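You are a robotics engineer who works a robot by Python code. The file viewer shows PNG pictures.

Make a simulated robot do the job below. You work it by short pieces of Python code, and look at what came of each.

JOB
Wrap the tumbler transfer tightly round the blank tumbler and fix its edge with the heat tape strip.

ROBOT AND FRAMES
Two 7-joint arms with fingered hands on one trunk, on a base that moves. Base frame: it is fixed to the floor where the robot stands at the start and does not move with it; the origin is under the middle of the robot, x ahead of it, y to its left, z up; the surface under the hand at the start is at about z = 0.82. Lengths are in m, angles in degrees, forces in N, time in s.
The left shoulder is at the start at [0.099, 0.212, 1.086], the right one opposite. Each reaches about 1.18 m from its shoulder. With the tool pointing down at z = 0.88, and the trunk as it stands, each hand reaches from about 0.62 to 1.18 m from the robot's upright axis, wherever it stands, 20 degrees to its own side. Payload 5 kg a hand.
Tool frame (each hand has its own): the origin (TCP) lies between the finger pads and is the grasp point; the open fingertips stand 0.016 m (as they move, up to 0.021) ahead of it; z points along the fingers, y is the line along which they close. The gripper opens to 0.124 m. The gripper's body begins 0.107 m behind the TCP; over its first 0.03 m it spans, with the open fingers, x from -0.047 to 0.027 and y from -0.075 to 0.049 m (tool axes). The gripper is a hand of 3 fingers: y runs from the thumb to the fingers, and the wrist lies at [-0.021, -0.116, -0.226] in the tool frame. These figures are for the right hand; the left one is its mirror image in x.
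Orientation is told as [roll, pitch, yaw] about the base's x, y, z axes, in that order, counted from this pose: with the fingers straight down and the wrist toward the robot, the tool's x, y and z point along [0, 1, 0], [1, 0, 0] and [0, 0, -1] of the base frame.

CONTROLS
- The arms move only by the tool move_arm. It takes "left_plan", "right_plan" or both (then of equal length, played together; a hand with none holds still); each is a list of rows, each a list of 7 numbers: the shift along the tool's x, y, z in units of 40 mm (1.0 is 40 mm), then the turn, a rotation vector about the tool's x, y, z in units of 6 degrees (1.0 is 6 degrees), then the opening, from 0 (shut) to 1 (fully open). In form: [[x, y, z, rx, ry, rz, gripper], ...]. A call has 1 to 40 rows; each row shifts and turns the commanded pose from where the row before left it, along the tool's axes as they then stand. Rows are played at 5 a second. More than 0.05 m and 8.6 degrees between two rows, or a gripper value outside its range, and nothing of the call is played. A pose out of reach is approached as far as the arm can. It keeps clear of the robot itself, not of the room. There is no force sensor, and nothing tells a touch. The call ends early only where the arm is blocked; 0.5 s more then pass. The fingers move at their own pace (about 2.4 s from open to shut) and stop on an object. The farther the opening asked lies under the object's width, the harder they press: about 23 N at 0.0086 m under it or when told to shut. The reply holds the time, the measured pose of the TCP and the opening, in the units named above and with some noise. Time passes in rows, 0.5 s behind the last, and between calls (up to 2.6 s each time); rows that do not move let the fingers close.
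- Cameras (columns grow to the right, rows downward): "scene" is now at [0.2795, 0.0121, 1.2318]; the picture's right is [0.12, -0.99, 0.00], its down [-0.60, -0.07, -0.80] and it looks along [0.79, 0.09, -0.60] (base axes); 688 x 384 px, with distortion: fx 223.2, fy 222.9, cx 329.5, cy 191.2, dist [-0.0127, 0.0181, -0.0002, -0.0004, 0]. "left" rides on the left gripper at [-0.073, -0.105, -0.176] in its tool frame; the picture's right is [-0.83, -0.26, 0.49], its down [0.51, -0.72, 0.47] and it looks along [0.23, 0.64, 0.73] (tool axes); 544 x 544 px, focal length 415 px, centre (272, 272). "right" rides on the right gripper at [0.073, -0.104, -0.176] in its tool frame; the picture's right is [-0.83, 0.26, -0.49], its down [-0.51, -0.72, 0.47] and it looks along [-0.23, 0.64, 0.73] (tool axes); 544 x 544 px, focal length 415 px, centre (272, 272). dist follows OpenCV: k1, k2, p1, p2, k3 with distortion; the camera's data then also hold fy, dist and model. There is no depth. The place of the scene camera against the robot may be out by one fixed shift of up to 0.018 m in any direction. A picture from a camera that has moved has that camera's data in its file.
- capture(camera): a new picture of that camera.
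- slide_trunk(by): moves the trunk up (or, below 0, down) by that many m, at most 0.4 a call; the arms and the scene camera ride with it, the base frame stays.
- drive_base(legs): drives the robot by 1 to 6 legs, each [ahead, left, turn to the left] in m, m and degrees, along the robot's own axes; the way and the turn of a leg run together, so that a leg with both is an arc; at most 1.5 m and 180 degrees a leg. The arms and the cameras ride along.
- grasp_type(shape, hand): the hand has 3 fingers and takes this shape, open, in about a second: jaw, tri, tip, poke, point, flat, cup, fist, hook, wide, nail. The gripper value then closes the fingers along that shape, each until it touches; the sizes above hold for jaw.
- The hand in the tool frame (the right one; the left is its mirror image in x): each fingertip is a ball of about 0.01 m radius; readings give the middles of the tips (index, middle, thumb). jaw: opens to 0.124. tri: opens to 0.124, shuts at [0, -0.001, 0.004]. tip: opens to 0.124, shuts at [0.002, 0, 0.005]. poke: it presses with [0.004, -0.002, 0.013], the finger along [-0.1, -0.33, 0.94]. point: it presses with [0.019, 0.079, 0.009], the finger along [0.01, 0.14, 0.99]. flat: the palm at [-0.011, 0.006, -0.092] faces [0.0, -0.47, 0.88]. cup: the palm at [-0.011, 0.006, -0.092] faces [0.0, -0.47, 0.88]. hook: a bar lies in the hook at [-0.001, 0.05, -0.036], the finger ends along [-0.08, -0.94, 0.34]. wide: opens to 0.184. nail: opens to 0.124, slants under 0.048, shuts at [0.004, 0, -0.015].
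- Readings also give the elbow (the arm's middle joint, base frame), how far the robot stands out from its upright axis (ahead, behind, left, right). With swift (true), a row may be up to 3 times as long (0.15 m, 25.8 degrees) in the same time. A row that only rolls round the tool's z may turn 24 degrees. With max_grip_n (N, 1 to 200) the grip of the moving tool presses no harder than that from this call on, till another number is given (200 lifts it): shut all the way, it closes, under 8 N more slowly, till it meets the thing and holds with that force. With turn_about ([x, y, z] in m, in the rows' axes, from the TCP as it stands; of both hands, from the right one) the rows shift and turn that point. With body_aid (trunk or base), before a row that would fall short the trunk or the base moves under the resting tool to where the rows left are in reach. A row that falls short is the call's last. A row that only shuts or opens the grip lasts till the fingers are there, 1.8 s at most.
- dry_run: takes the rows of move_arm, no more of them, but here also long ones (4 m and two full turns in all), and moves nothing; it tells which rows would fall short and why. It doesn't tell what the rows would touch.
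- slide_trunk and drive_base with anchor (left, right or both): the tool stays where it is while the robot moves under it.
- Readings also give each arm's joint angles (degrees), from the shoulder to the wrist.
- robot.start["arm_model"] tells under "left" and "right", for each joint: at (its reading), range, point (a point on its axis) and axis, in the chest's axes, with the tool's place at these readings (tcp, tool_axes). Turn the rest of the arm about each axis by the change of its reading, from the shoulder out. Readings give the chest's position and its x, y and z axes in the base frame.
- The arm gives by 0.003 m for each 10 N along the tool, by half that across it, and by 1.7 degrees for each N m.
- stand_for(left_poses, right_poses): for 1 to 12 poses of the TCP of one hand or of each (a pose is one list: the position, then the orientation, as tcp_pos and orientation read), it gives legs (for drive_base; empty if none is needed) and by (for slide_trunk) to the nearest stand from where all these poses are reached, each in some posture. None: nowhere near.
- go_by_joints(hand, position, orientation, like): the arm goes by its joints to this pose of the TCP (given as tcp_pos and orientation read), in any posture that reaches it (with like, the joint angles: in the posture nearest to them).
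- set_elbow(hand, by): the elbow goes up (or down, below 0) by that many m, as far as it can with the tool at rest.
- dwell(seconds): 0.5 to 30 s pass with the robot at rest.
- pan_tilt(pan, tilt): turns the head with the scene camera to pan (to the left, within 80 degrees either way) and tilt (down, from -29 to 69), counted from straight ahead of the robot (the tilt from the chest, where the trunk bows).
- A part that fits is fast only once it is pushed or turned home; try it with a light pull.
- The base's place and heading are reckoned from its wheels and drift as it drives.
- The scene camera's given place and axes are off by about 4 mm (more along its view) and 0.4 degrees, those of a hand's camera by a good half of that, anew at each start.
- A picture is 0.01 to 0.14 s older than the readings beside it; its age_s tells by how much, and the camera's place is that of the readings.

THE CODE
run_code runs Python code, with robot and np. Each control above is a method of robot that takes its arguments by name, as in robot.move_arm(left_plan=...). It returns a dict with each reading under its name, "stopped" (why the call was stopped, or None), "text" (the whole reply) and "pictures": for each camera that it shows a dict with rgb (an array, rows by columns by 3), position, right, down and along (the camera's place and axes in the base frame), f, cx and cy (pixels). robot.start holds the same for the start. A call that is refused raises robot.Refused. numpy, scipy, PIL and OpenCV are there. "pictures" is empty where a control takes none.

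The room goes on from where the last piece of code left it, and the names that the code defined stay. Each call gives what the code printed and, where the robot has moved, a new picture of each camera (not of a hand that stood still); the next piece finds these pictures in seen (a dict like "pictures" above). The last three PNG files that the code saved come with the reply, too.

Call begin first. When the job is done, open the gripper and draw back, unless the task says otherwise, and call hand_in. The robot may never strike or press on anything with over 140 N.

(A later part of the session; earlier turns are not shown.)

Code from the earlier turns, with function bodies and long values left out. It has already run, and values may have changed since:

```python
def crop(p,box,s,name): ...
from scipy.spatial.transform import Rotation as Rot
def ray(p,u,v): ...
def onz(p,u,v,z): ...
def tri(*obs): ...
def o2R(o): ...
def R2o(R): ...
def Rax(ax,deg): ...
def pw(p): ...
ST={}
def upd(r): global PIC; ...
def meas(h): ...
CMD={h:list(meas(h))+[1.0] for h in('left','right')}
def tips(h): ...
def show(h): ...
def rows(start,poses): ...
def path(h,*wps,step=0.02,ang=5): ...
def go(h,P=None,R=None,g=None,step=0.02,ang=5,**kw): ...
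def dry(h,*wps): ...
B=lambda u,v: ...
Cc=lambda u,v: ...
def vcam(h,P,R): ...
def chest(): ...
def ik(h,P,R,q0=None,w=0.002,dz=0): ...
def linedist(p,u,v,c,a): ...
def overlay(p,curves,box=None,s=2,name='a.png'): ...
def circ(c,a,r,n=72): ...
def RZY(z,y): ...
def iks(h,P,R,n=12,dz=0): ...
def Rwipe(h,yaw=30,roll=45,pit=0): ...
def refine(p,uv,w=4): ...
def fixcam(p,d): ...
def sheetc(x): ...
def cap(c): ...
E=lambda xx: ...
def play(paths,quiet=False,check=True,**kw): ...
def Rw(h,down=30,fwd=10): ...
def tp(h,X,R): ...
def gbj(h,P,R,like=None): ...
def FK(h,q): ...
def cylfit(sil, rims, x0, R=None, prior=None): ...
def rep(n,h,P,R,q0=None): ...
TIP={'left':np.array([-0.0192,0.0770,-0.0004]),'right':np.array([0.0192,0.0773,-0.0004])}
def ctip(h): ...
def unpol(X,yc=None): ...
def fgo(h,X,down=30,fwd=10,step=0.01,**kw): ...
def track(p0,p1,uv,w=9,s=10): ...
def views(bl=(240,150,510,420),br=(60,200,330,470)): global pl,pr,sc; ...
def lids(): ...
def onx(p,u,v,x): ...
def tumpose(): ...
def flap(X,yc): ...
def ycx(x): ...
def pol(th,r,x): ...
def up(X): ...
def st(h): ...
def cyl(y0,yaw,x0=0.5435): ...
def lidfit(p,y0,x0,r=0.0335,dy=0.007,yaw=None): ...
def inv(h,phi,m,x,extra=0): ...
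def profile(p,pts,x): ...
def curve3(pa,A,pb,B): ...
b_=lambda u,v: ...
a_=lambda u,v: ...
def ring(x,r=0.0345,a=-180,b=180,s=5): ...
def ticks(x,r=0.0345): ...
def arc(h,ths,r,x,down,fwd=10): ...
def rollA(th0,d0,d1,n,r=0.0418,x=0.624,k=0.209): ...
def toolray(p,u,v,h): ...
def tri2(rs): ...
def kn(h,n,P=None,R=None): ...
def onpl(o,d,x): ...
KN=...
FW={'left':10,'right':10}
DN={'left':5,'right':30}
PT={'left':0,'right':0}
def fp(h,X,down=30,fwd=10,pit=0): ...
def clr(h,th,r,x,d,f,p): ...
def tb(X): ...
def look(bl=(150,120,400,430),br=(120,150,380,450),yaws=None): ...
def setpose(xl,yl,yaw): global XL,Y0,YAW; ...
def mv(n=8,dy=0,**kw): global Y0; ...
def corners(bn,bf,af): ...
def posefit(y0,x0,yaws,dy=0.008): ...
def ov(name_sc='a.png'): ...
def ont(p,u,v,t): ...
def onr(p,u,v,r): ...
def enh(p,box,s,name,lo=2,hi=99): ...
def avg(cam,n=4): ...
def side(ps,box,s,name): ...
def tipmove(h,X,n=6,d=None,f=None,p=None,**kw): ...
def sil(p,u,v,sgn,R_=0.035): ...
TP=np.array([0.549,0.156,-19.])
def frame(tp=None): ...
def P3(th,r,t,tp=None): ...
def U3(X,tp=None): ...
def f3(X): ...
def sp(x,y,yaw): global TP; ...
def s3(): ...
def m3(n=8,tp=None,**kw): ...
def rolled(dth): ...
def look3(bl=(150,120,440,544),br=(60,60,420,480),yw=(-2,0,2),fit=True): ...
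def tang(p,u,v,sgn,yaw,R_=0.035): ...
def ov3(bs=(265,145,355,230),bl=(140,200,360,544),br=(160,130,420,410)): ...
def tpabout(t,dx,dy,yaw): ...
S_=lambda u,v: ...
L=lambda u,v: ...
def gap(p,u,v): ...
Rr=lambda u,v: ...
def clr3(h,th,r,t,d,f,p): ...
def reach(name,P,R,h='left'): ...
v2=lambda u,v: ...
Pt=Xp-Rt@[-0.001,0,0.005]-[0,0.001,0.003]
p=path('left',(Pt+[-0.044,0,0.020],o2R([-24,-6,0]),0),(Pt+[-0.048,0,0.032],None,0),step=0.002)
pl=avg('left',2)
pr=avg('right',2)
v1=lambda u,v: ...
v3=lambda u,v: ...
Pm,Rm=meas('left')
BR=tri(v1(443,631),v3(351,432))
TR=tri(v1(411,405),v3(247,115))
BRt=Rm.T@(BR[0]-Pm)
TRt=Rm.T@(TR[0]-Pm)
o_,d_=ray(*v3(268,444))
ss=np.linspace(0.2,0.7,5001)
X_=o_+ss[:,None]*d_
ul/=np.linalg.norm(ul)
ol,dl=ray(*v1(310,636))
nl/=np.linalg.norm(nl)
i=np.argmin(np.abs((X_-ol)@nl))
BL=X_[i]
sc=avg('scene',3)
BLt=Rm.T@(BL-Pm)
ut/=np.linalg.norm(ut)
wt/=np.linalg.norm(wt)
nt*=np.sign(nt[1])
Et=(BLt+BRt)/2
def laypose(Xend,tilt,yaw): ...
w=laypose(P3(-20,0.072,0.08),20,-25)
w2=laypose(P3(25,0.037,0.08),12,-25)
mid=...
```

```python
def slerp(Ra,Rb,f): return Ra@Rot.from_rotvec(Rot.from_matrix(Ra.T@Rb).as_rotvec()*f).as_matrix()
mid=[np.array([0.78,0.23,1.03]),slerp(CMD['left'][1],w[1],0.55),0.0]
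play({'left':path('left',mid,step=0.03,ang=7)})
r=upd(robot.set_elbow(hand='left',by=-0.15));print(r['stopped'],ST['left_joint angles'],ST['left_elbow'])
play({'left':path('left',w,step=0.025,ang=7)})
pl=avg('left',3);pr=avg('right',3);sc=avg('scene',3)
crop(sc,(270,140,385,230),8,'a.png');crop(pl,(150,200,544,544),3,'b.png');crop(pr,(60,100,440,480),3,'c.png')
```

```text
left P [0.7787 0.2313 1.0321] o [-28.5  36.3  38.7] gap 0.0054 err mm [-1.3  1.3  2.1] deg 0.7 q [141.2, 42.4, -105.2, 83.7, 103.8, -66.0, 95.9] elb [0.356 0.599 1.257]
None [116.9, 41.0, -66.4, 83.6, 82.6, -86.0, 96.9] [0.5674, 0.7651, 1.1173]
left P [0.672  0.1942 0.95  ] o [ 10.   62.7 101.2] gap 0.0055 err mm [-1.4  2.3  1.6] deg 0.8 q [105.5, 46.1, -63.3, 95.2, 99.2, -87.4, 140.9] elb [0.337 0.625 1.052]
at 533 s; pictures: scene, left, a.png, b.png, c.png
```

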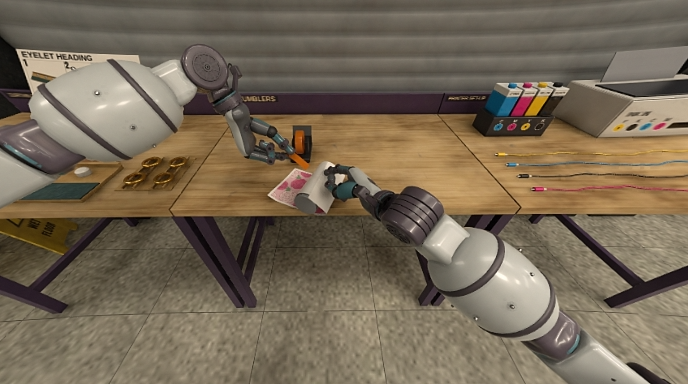

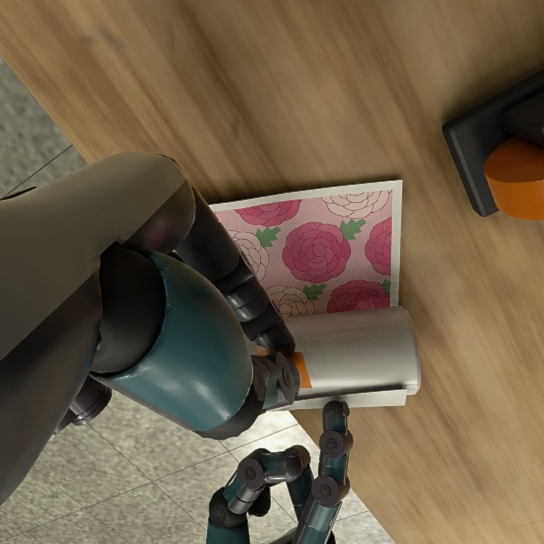

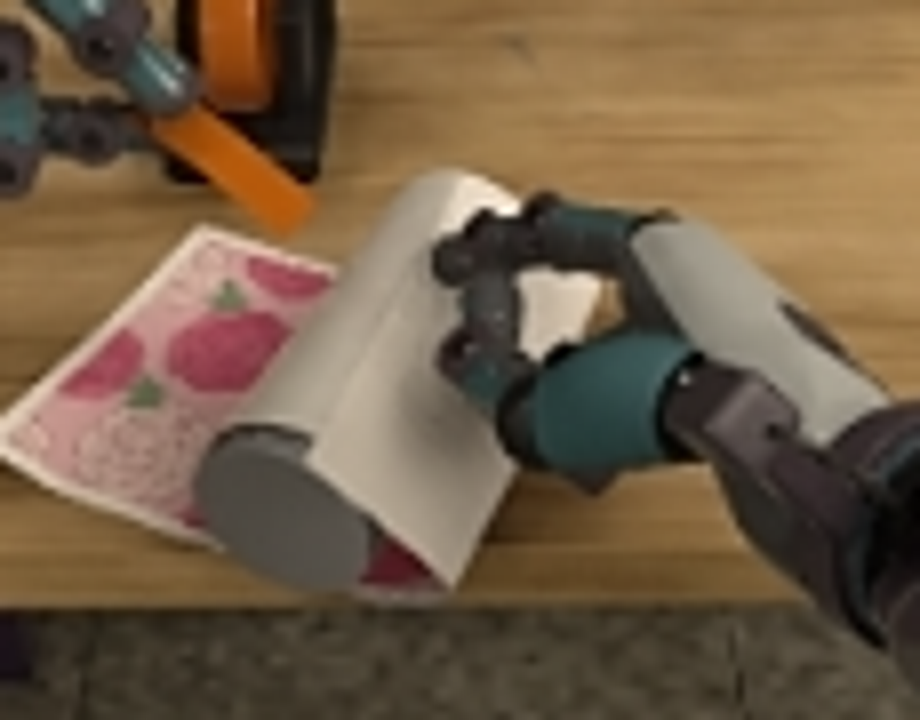

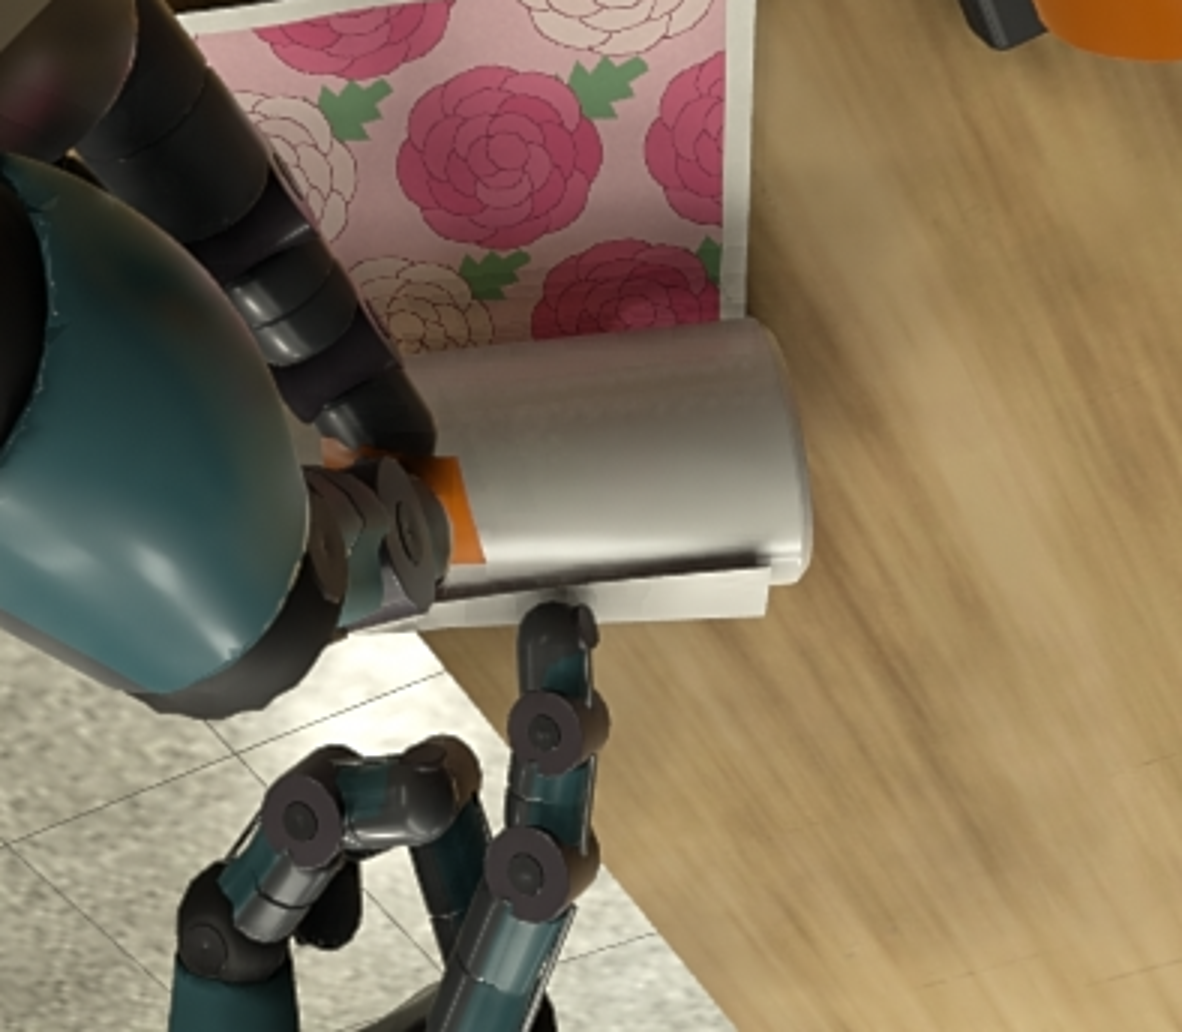

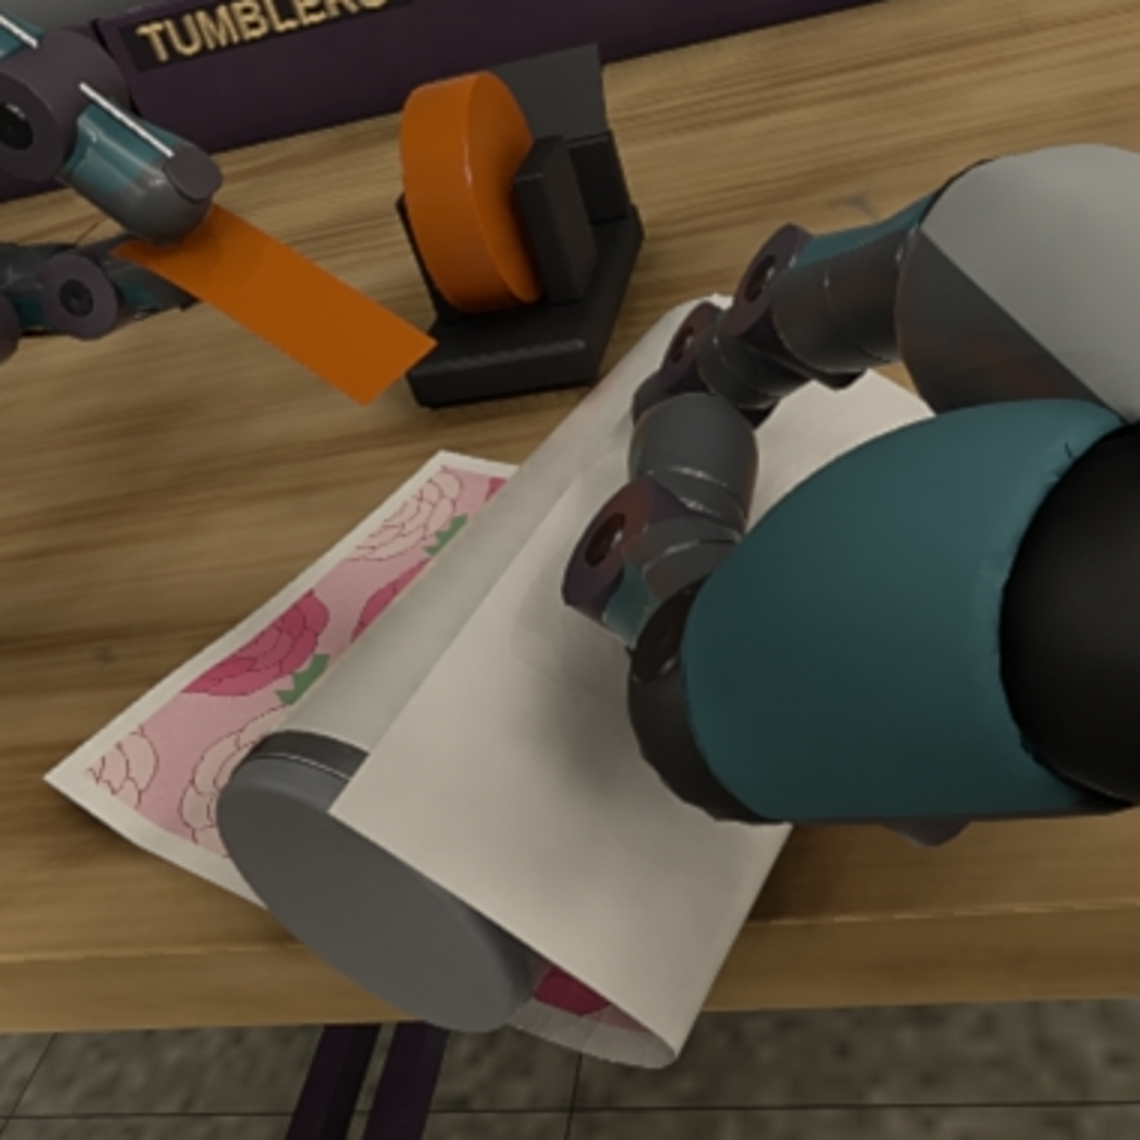

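```python
Rr=lambda u,v:(pr,60+u/3,100+v/3);L=lambda u,v:(pl,150+u/3,200+v/3);S_=lambda u,v:(sc,270+u/8,140+v/8)
for p in (pr,sc): print(max([(lambda f:(f[2],f[0],f[1],yw))(lidfit(p,0.150,0.571,dy=0.008,yaw=yw)) for yw in (-30,-28,-26,-24,-22)]))
print('L left',[tang(*L(u,v),-1,-26,0.034) for u,v in [(420,352),(720,320)]])
print('R left',[tang(*Rr(u,v),-1,-26,0.034) for u,v in [(300,705),(520,465),(640,345)]])
print('S left',[tang(*S_(u,v),-1,-26,0.034) for u,v in [(240,400),(335,275),(400,195)]])
print('A corners',onz(*Rr(45,778),0.821),onz(*Rr(440,450),0.821),onz(*L(757,-60),0.821),tri(Rr(440,450),(pl,402,180)),tri(Rr(45,778),S_(-8,447)))
print('Bnear',tri(Rr(330,810),S_(305,458)),'Bfar',tri(L(770,568),Rr(718,293)))
print(tips('right')[0],ctip('right'),ST['right_fingertips'][0])
```

```text
(0.151, 0.568, 0.1488, -22)
(0.071, 0.57, 0.15, -22)
L left [array([0.6427, 0.1191]), array([0.7173, 0.0882])]
R left [array([0.585 , 0.1394]), array([0.6571, 0.1114]), array([0.7055, 0.0894])]
S left [array([0.5973, 0.1395]), array([0.6668, 0.1102]), array([0.7179, 0.0871])]
A corners [0.643  0.2812 0.821 ] [0.7826 0.2039 0.821 ] [0.7805 0.1979 0.821 ] (array([0.7791, 0.2006, 0.8241]), [0.0016, 0.0016]) (array([0.6246, 0.2595, 0.8385]), [0.0004, 0.0004])
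Bnear (array([0.564 , 0.1389, 0.8875]), [0.0013, 0.0013]) Bfar (array([0.7159, 0.0845, 0.8927]), [0.0015, 0.0015])
[0.66   0.0914 0.8933] [0.6598 0.0924 0.8946] [0.0193, 0.0774, -0.0001]
at 533 s; pictures: none, as the robot has not moved
```

```python
sp(0.569,0.149,-23);u=U3(ctip('right'));print(u)
ps=[fp('right',P3(th,r_,u[2]),42,14,0) for th,r_ in [(15,0.0425),(6,0.0418),(-2,0.041),(-6,0.0403),(-7,0.040),(-7,0.040)]]
play({'right':ps},quiet=True)
def look4(bl=(150,150,544,500),br=(20,100,440,480),bs=(255,130,385,235),yw=(-2,0,2),dy=0.007,cams='RS'):
    global pl,pr,sc,L,Rr,S_
    pl=avg('left',2);pr=avg('right',2);sc=avg('scene',2)
    crop(sc,bs,7,'a.png');crop(pl,bl,3,'b.png');crop(pr,br,3,'c.png')
    L=lambda u,v:(pl,bl[0]+u/3,bl[1]+v/3);Rr=lambda u,v:(pr,br[0]+u/3,br[1]+v/3);S_=lambda u,v:(sc,bs[0]+u/7,bs[1]+v/7)
    for h in ('left','right'): print(h,'cmd',f3(ctip(h)),'meas',f3(tips(h)[0]),ST[h+'_joint angles'])
    for h,p,dx in (('L',pl,0.002),('R',pr,-0.001),('S',sc,0)):
        if h in cams:
            b=max([(lambda f:(f[2],f[0],f[1],float(TP[2]+w)))(lidfit(p,TP[1],TP[0]+dx,dy=dy,yaw=TP[2]+w)) for w in yw]);print(h,'was',TP.round(4),'now',b)
look4()
```

```text
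[22.6437  0.0431  0.1056]
left cmd (-78.7, 0.1193, 0.0769) meas (-44.7, 0.1196, 0.0802) [105.6, 46.1, -63.3, 95.1, 99.2, -87.5, 140.8]
right cmd (-7.0, 0.0400, 0.1056) meas (-6.3, 0.0415, 0.1062) [59.9, 33.7, -39.0, 127.1, 20.4, -59.7, 82.9]
R was [  0.569   0.149 -23.   ] now (0.143, 0.571, 0.1544, -21.0)
S was [  0.569   0.149 -23.   ] now (0.073, 0.574, 0.156, -21.0)
at 535 s; pictures: scene, right, a.png, b.png, c.png
```

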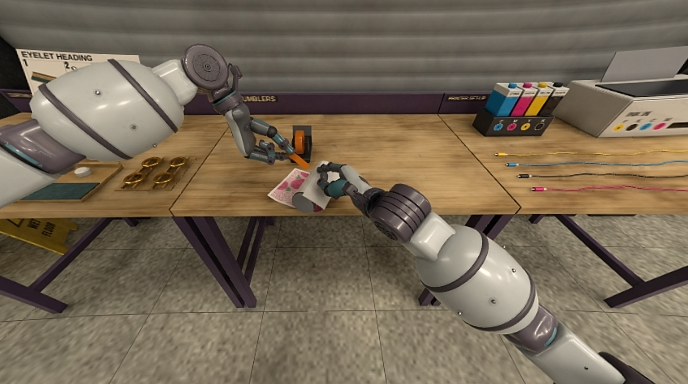

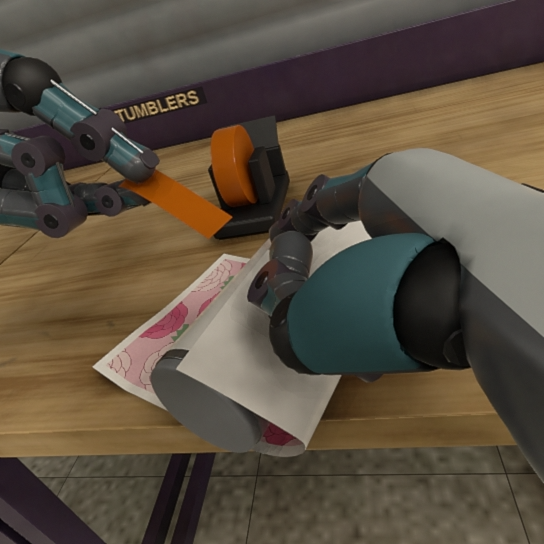

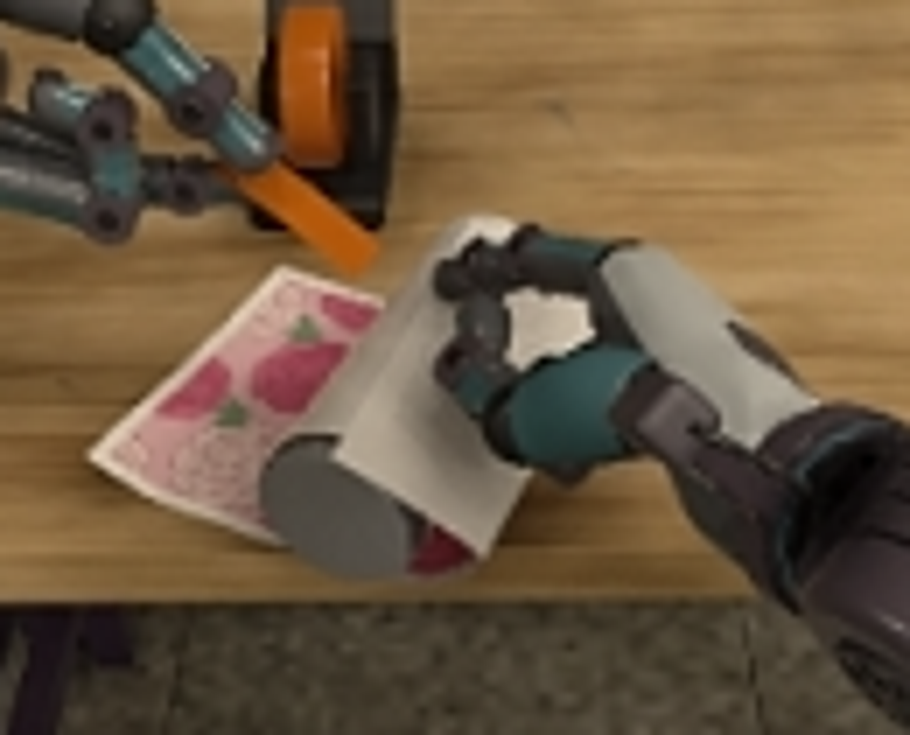

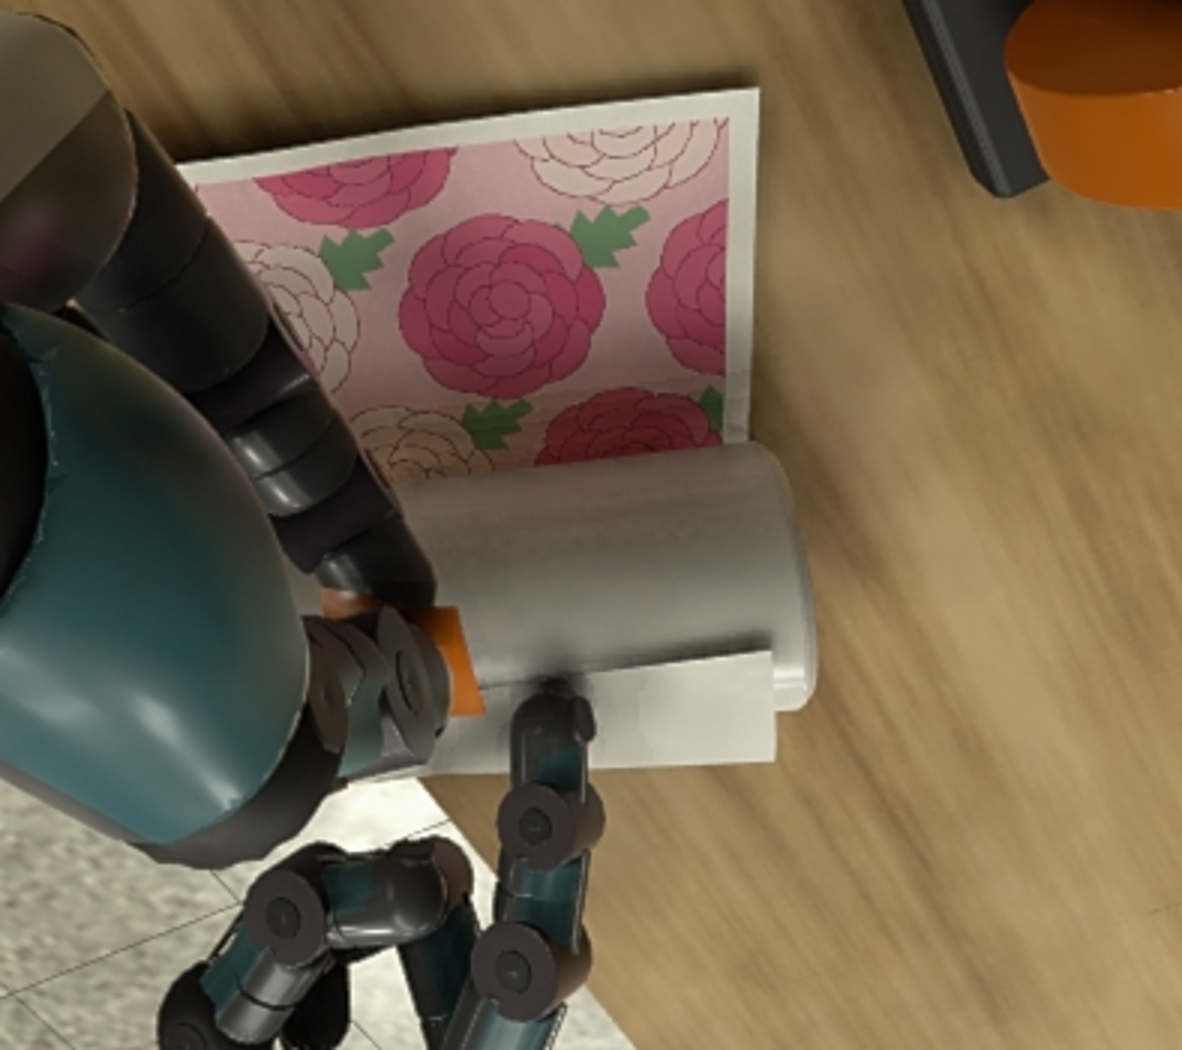

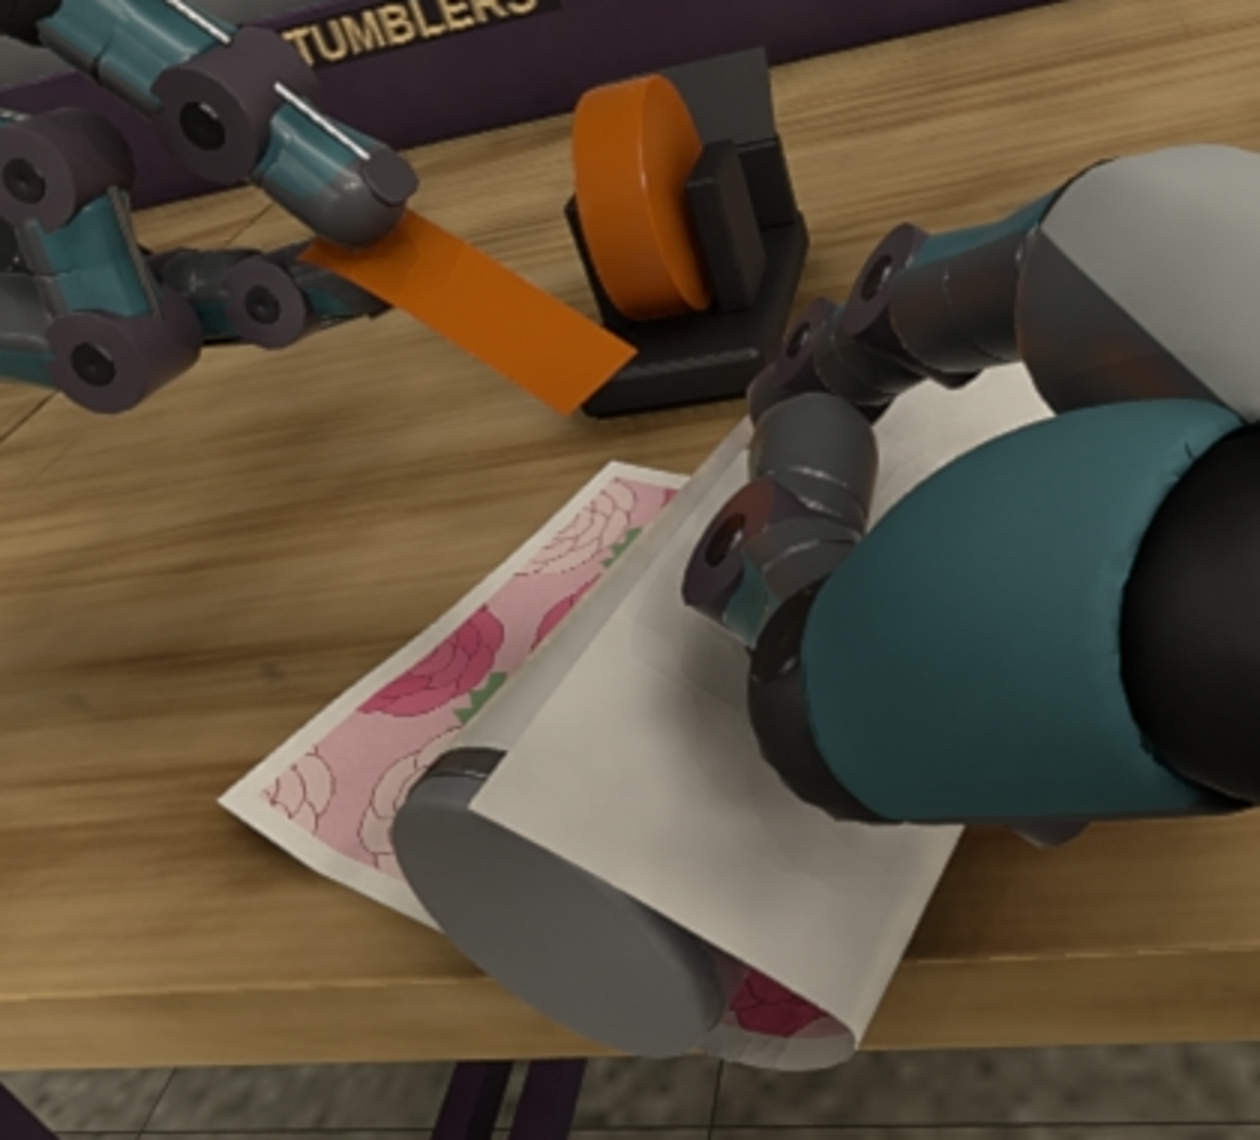

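```python
sp(0.5725,0.155,-22)
Bn=tri(Rr(470,806),S_(331,456));Bf=tri(L(772,651),S_(490,214));Cn=tri(Rr(860,1045),S_(487,556))
print('Bn',f3(Bn[0]),Bn,'Bf',f3(Bf[0]),Bf,'crease',f3(Cn[0]),Cn)
print('Bf on z',[ (f3(onz(*L(772,651),z)),onz(*L(772,651),z)) for z in (0.890,0.892)])
print('B edge',[onz(*L(u,v),0.8905) for u,v in [(490,688),(600,672),(700,659)]])
E1=tri(L(485,714),Rr(637,351),S_(380,243));E2=tri(Rr(569,416),S_(357,276));H1=tri(L(456,607),Rr(405,208));print(E1,E2,H1)
Pm,Rm=meas('left');print('pred end',Pm+Rm@Et,'cmd',CMD['left'][0]+CMD['left'][1]@Et)
print('right',f3(tips('right')[0]),tips('right'),[f3(kn('right',n)) for n in KN],[kn('right',n) for n in KN])
An=tri(Rr(218,800),S_(88,457));print('An',An)
```

```text
Bn (1.8, 0.0347, -0.0012) (array([0.571 , 0.1544, 0.8895]), [0.0006, 0.0006]) Bf (-6.2, 0.0360, 0.1628) (array([0.7249, 0.0976, 0.8905]), [0.0016, 0.0016]) crease (84.5, 0.0645, -0.0023) (array([0.5463, 0.0963, 0.861 ]), [0.0013, 0.0013])
Bf on z [('(-8.1, 0.0356, 0.1617)', array([0.7243, 0.0991, 0.89  ])), ('(-10.4, 0.0378, 0.1613)', array([0.7246, 0.1009, 0.892 ]))]
B edge [array([0.6616, 0.1216, 0.8905]), array([0.6868, 0.1133, 0.8905]), array([0.7089, 0.1054, 0.8905])]
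(array([0.668 , 0.1389, 0.9167]), [0.0014, 0.0012, 0.0014]) (array([0.6478, 0.1487, 0.9146]), [0.0008, 0.0008]) (array([0.6896, 0.1871, 0.9477]), [0.0004, 0.0004])
pred end [0.6496 0.1383 0.9232] cmd [0.6509 0.1355 0.9225]
right (5.8, 0.0415, 0.1053) [[0.6685 0.1117 0.8961]
 [0.5672 0.0558 0.9018]
 [0.621  0.0977 0.913 ]] ['(63.5, 0.0729, 0.0732)', '(67.0, 0.0873, 0.0325)', '(30.9, 0.0679, 0.0665)'] [array([0.6159, 0.067 , 0.8873]), array([0.5726, 0.0683, 0.8889]), array([0.621 , 0.0977, 0.913 ])]
An (array([0.6296, 0.2652, 0.8353]), [0.0002, 0.0002])
at 535 s; pictures: none, as the robot has not moved
```

```python
def Q(side,z,t):
    c_,a_,s_=frame();X=c_+a_*t+s_*side;X[2]=z;return X
def UQ(X):
    c_,a_,s_=frame();d_=X-c_;return '(side %.4f z %.4f t %.4f)'%(d_@s_,X[2],d_@a_)
Ec=(E1[0]+E2[0])/2;print(UQ(Ec))
Pl,Rl,_=CMD['left'];Rl=Rax([0,0,1],2)@Rl;off=Rax([0,0,1],2)@(Ec-Pl)
play({'left':path('left',(Q(0.0,0.906,0.079)-off,Rl,0),(Q(0.030,0.888,0.079)-off,Rl,0),step=0.008)})
look4(bl=(180,280,420,500),br=(100,180,360,400),cams='S')
```

```text
(side -0.0216 z 0.9157 t 0.0834)
left P [0.6476 0.1465 0.9201] o [  9.6  62.7 102.8] gap 0.0055 err mm [-0.7  0.4 -0.7] deg 0.9 q [103.0, 44.5, -64.4, 100.6, 95.4, -83.6, 148.4] elb [0.338 0.614 1.036]
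left cmd (-94.3, 0.0570, 0.0705) meas (-22.3, 0.0595, 0.0760) [103.0, 44.5, -64.4, 100.6, 95.4, -83.6, 148.4]
right cmd (5.5, 0.0399, 0.1047) meas (7.2, 0.0406, 0.1039) [59.9, 33.6, -39.0, 127.1, 20.1, -59.7, 82.9]
S was [  0.5725   0.155  -22.    ] now (0.08, 0.5775, 0.1564, -20.0)
at 537 s; pictures: scene, right, left, a.png, b.png, c.png
```

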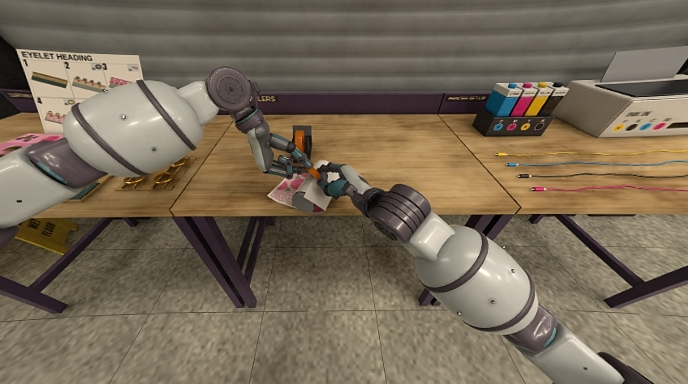

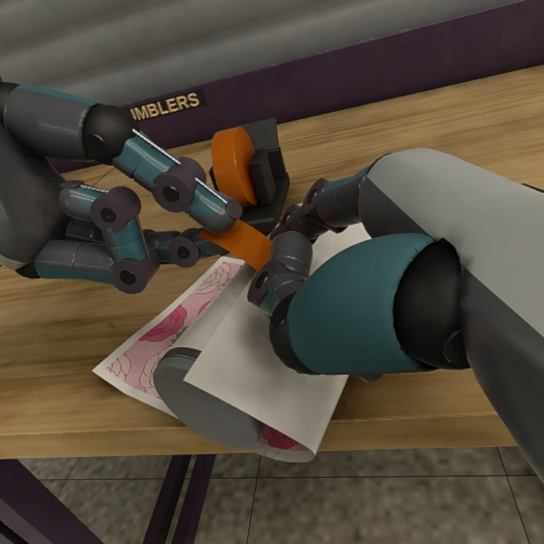

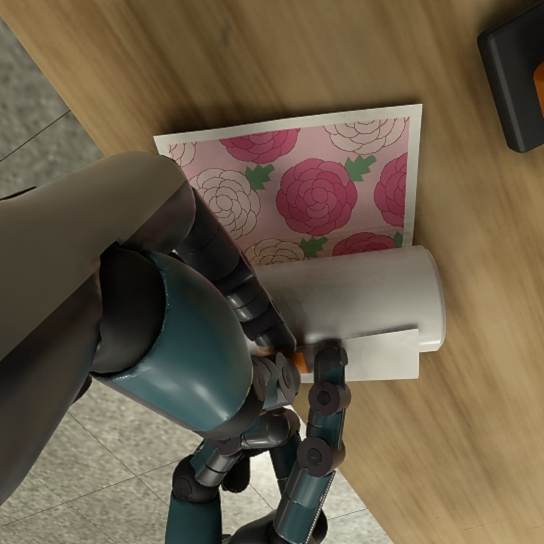

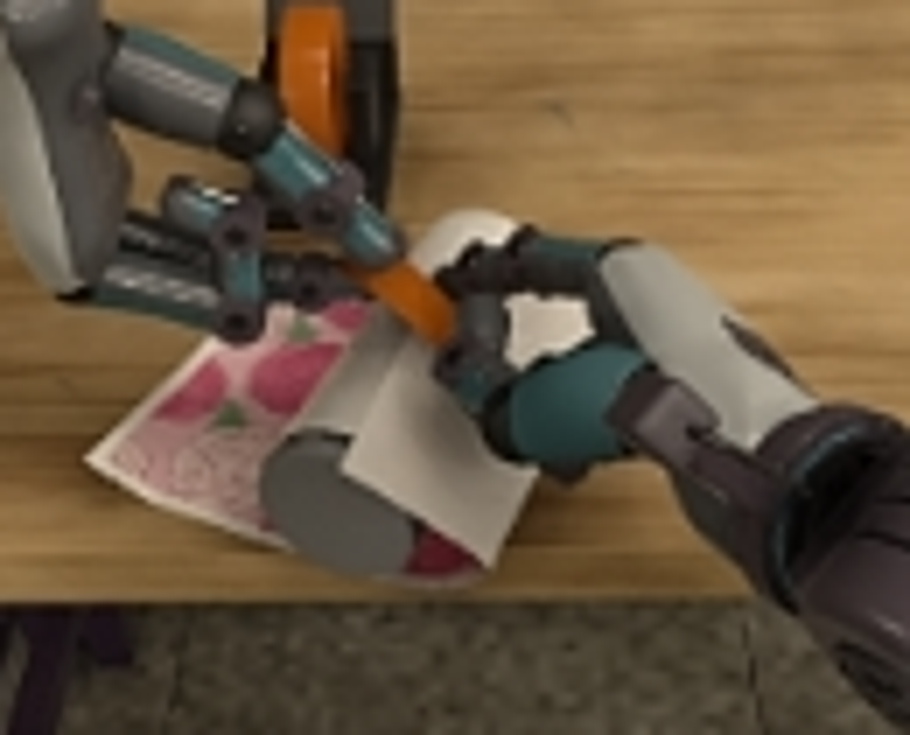

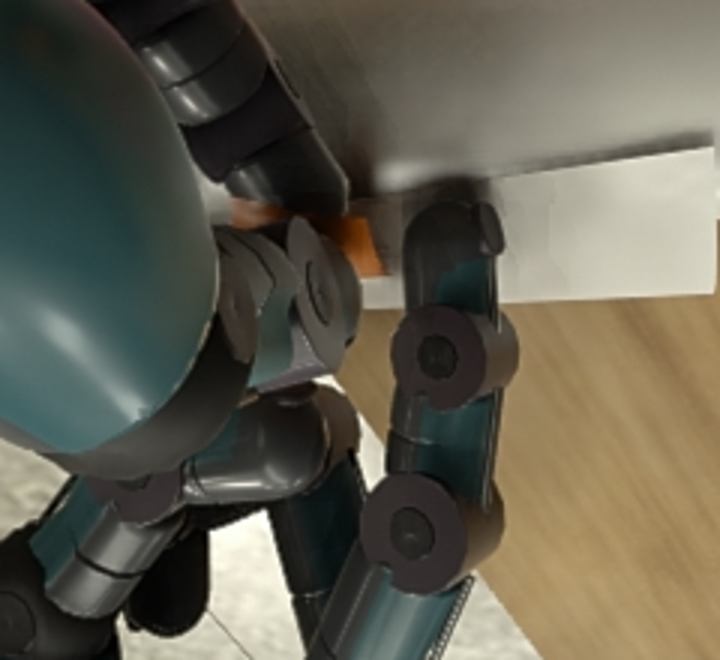

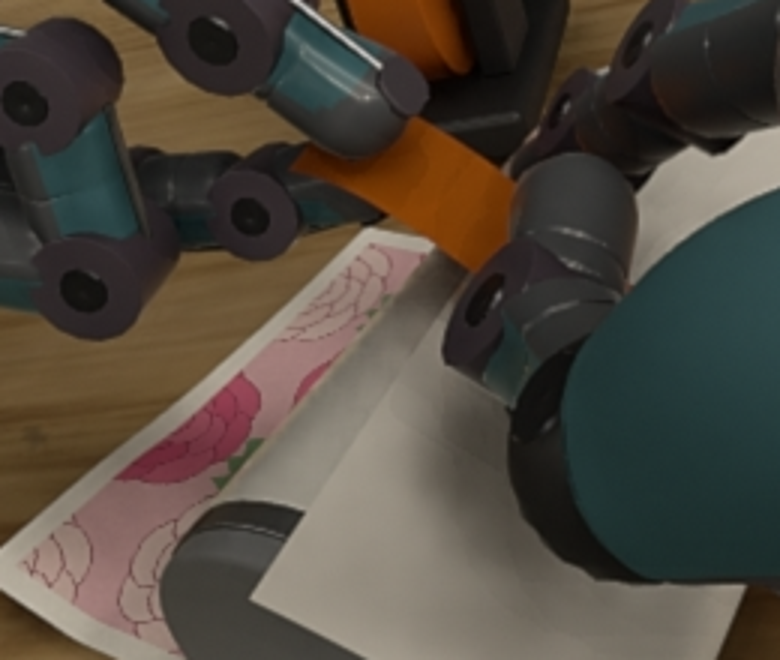

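```python
for z in (0.895,0.890,0.885,0.880,0.875): print(z,UQ(onz(*L(388,275),z)), 'dist to held corner',np.linalg.norm(onz(*L(388,275),z)-tri(L(365,218),Rr(412,117))[0]).round(4))
print('held',UQ(tri(L(365,218),Rr(412,117))[0]),UQ(tri(L(232,198),Rr(292,168))[0]))
print('B edge',[UQ(onz(*L(u,v),0.8905)) for u,v in [(385,200),(500,180),(712,147)]])
print(UQ(tips('left')[0]),UQ(tips('left')[2]),UQ(tips('right')[0]))
enh(sc,(295,160,335,200),22,'a.png',2,99.5);enh(pl,(280,335,350,395),14,'b.png',2,99.5)
```

```text
0.895 (side 0.0114 z 0.8950 t 0.0911) dist to held corner 0.0354
0.89 (side 0.0158 z 0.8900 t 0.0908) dist to held corner 0.0419
0.885 (side 0.0202 z 0.8850 t 0.0905) dist to held corner 0.0484
0.88 (side 0.0246 z 0.8800 t 0.0902) dist to held corner 0.055
0.875 (side 0.0290 z 0.8750 t 0.0899) dist to held corner 0.0616
held (side -0.0176 z 0.9153 t 0.0915) (side -0.0287 z 0.9187 t 0.0681)
B edge ['(side -0.0041 z 0.8905 t 0.0922)', '(side -0.0067 z 0.8905 t 0.1152)', '(side -0.0104 z 0.8905 t 0.1559)']
(side -0.0226 z 0.9099 t 0.0760) (side -0.0151 z 0.9280 t 0.0749) (side 0.0051 z 0.8951 t 0.1039)
at 537 s; pictures: a.png, b.png
```

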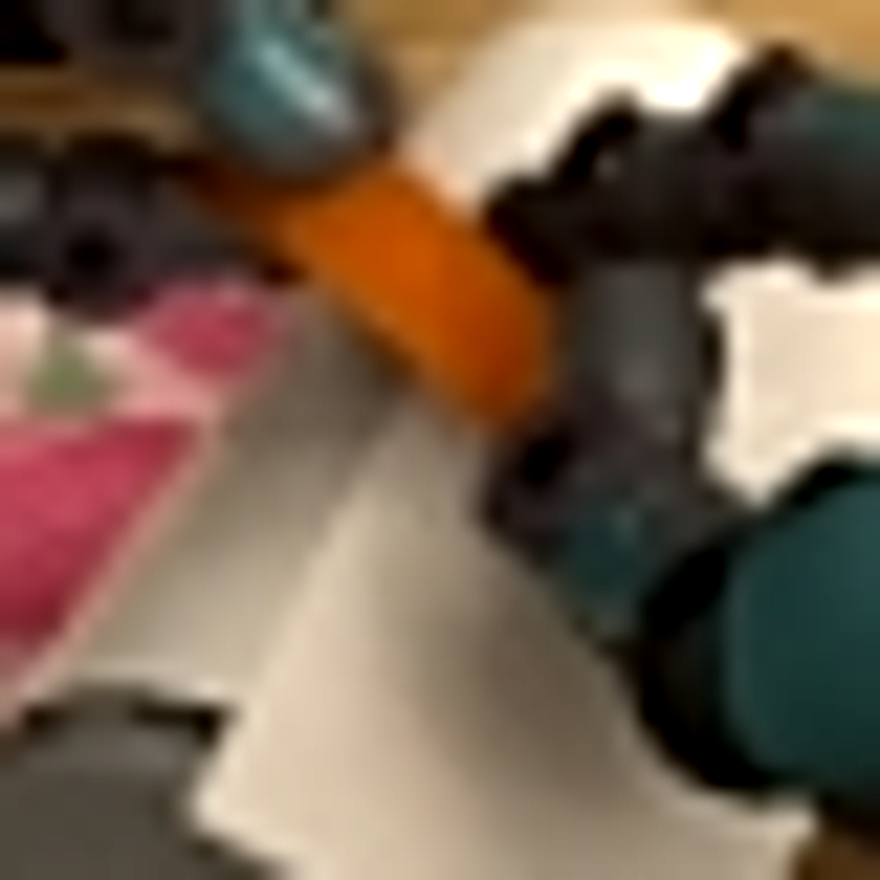

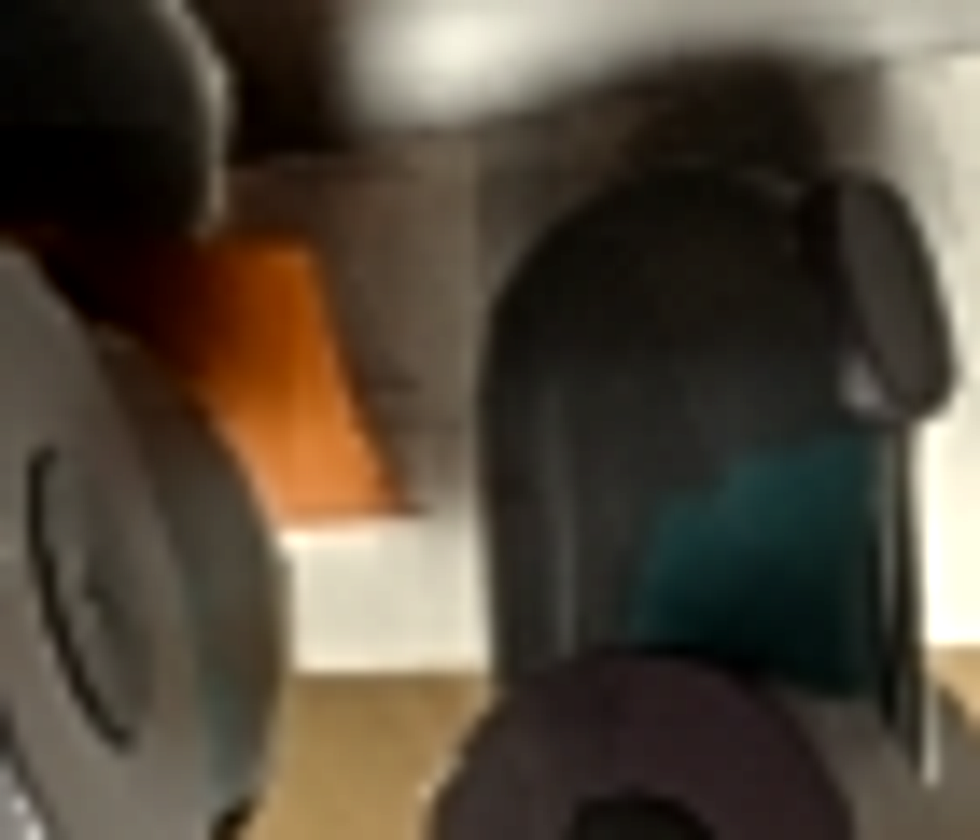

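```python
c_,a_,s_=frame();P1=CMD['left'][0].copy()
play({'left':path('left',(P1-0.004*s_+[0,0,0.008],None,0),step=0.004)})
look4(bl=(180,280,420,500),br=(100,180,360,400),cams='')
enh(sc,(295,160,335,200),22,'a.png',2,99.5)
```

```text
left P [0.6498 0.1503 0.9284] o [  9.8  62.7 102.8] gap 0.0055 err mm [ 0.   0.5 -0.4] deg 0.8 q [104.3, 44.8, -65.0, 100.3, 96.4, -83.6, 148.1] elb [0.341 0.613 1.04 ]
left cmd (-86.5, 0.0610, 0.0705) meas (-23.0, 0.0689, 0.0767) [104.3, 44.8, -65.0, 100.3, 96.4, -83.6, 148.1]
right cmd (5.5, 0.0399, 0.1047) meas (6.6, 0.0410, 0.1049) [60.0, 33.6, -39.0, 127.2, 20.3, -59.9, 82.9]
at 539 s; pictures: scene, left, b.png, c.png, a.png
```

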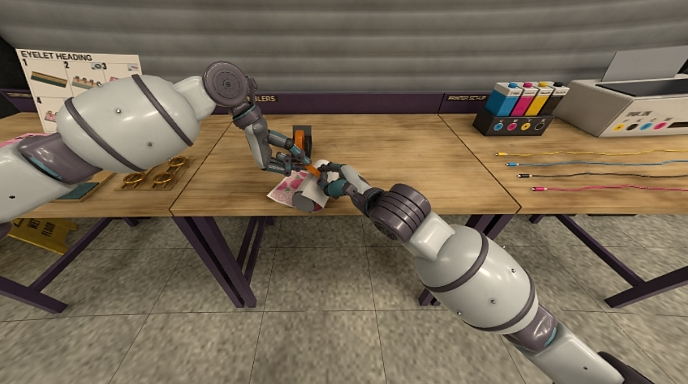

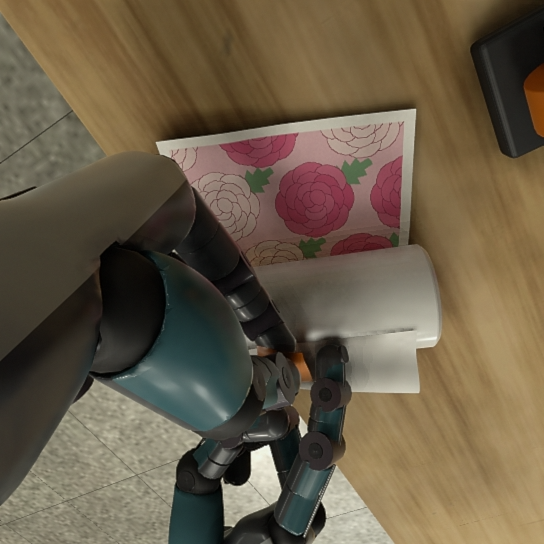

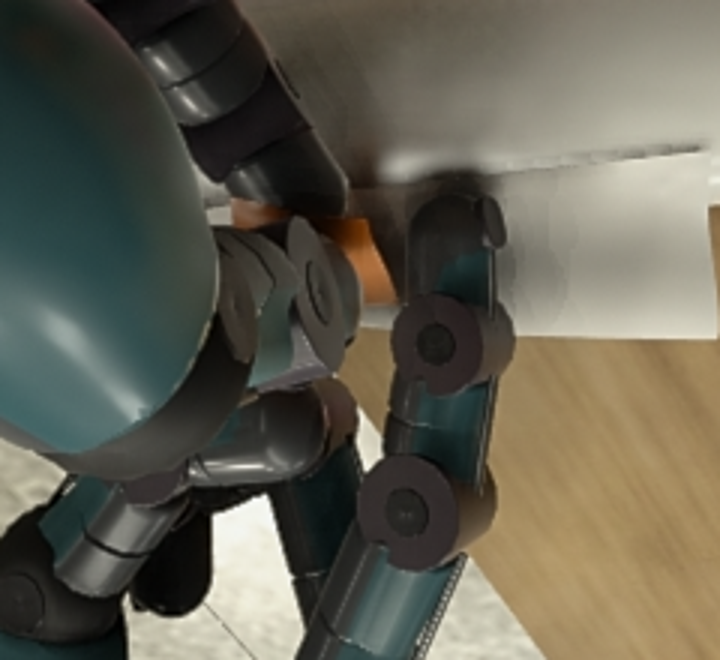

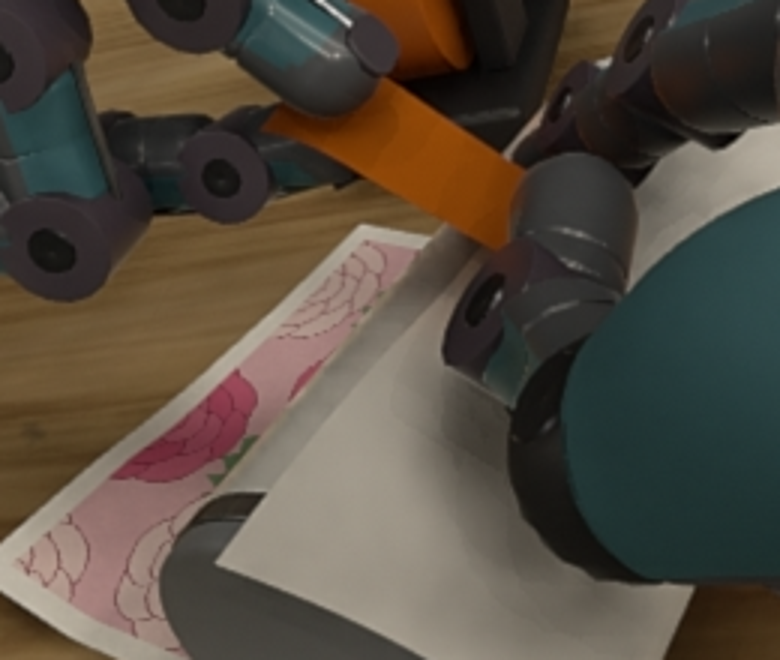

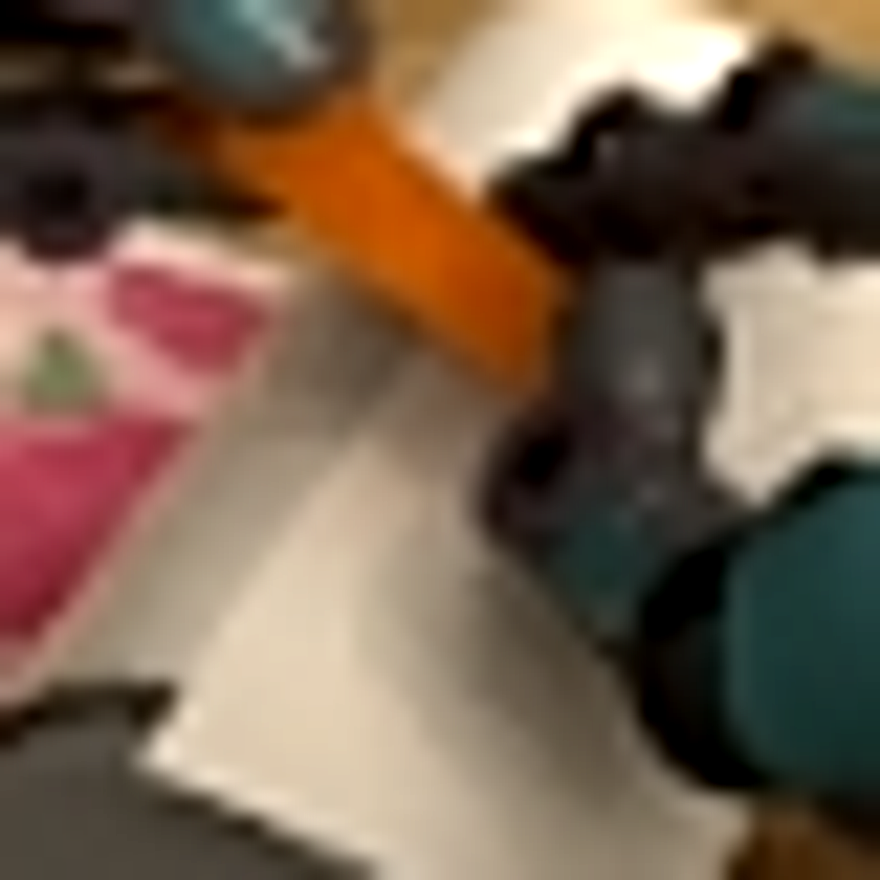

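```python
look4(bl=(100,100,544,500),br=(20,100,440,480))
print(CMD['left'][2],CMD['right'][2],TIP,KN,DN,FW,PT)
print(ut,nt,Et)
print(UQ(CMD['left'][0]),UQ(tips('left')[0]),UQ(tips('left')[2]))
print(ST['text'])
```

```text
left cmd (-86.5, 0.0610, 0.0705) meas (-23.0, 0.0689, 0.0767) [104.3, 44.8, -65.0, 100.3, 96.4, -83.6, 148.1]
right cmd (5.5, 0.0399, 0.1047) meas (6.6, 0.0410, 0.1049) [60.0, 33.6, -39.0, 127.2, 20.3, -59.9, 82.9]
R was [  0.5725   0.155  -22.    ] now (0.15, 0.572, 0.1548, -20.0)
S was [  0.5725   0.155  -22.    ] now (0.089, 0.5775, 0.156, -20.0)
0.0 1.0 {'left': array([-0.0192,  0.077 , -0.0004]), 'right': array([ 0.0192,  0.0773, -0.0004])} {'PIP': array([-0.017 ,  0.0336, -0.0394]), 'DIP': array([-0.015 , -0.0083, -0.0503]), 'thumb': array([ 0.0227,  0.0372, -0.0329])} {'left': 30.0, 'right': 42.0} {'left': -6.0, 'right': 14.0} {'left': -4.0, 'right': 0.0}
[ 0.3968 -0.0315  0.9173] [-0.2338  0.963   0.1342] [0.0221 0.0006 0.0621]
(side -0.0241 z 0.9288 t 0.0736) (side -0.0269 z 0.9182 t 0.0767) (side -0.0194 z 0.9363 t 0.0755)
taken
at 539 s; pictures: a.png, b.png, c.png
```

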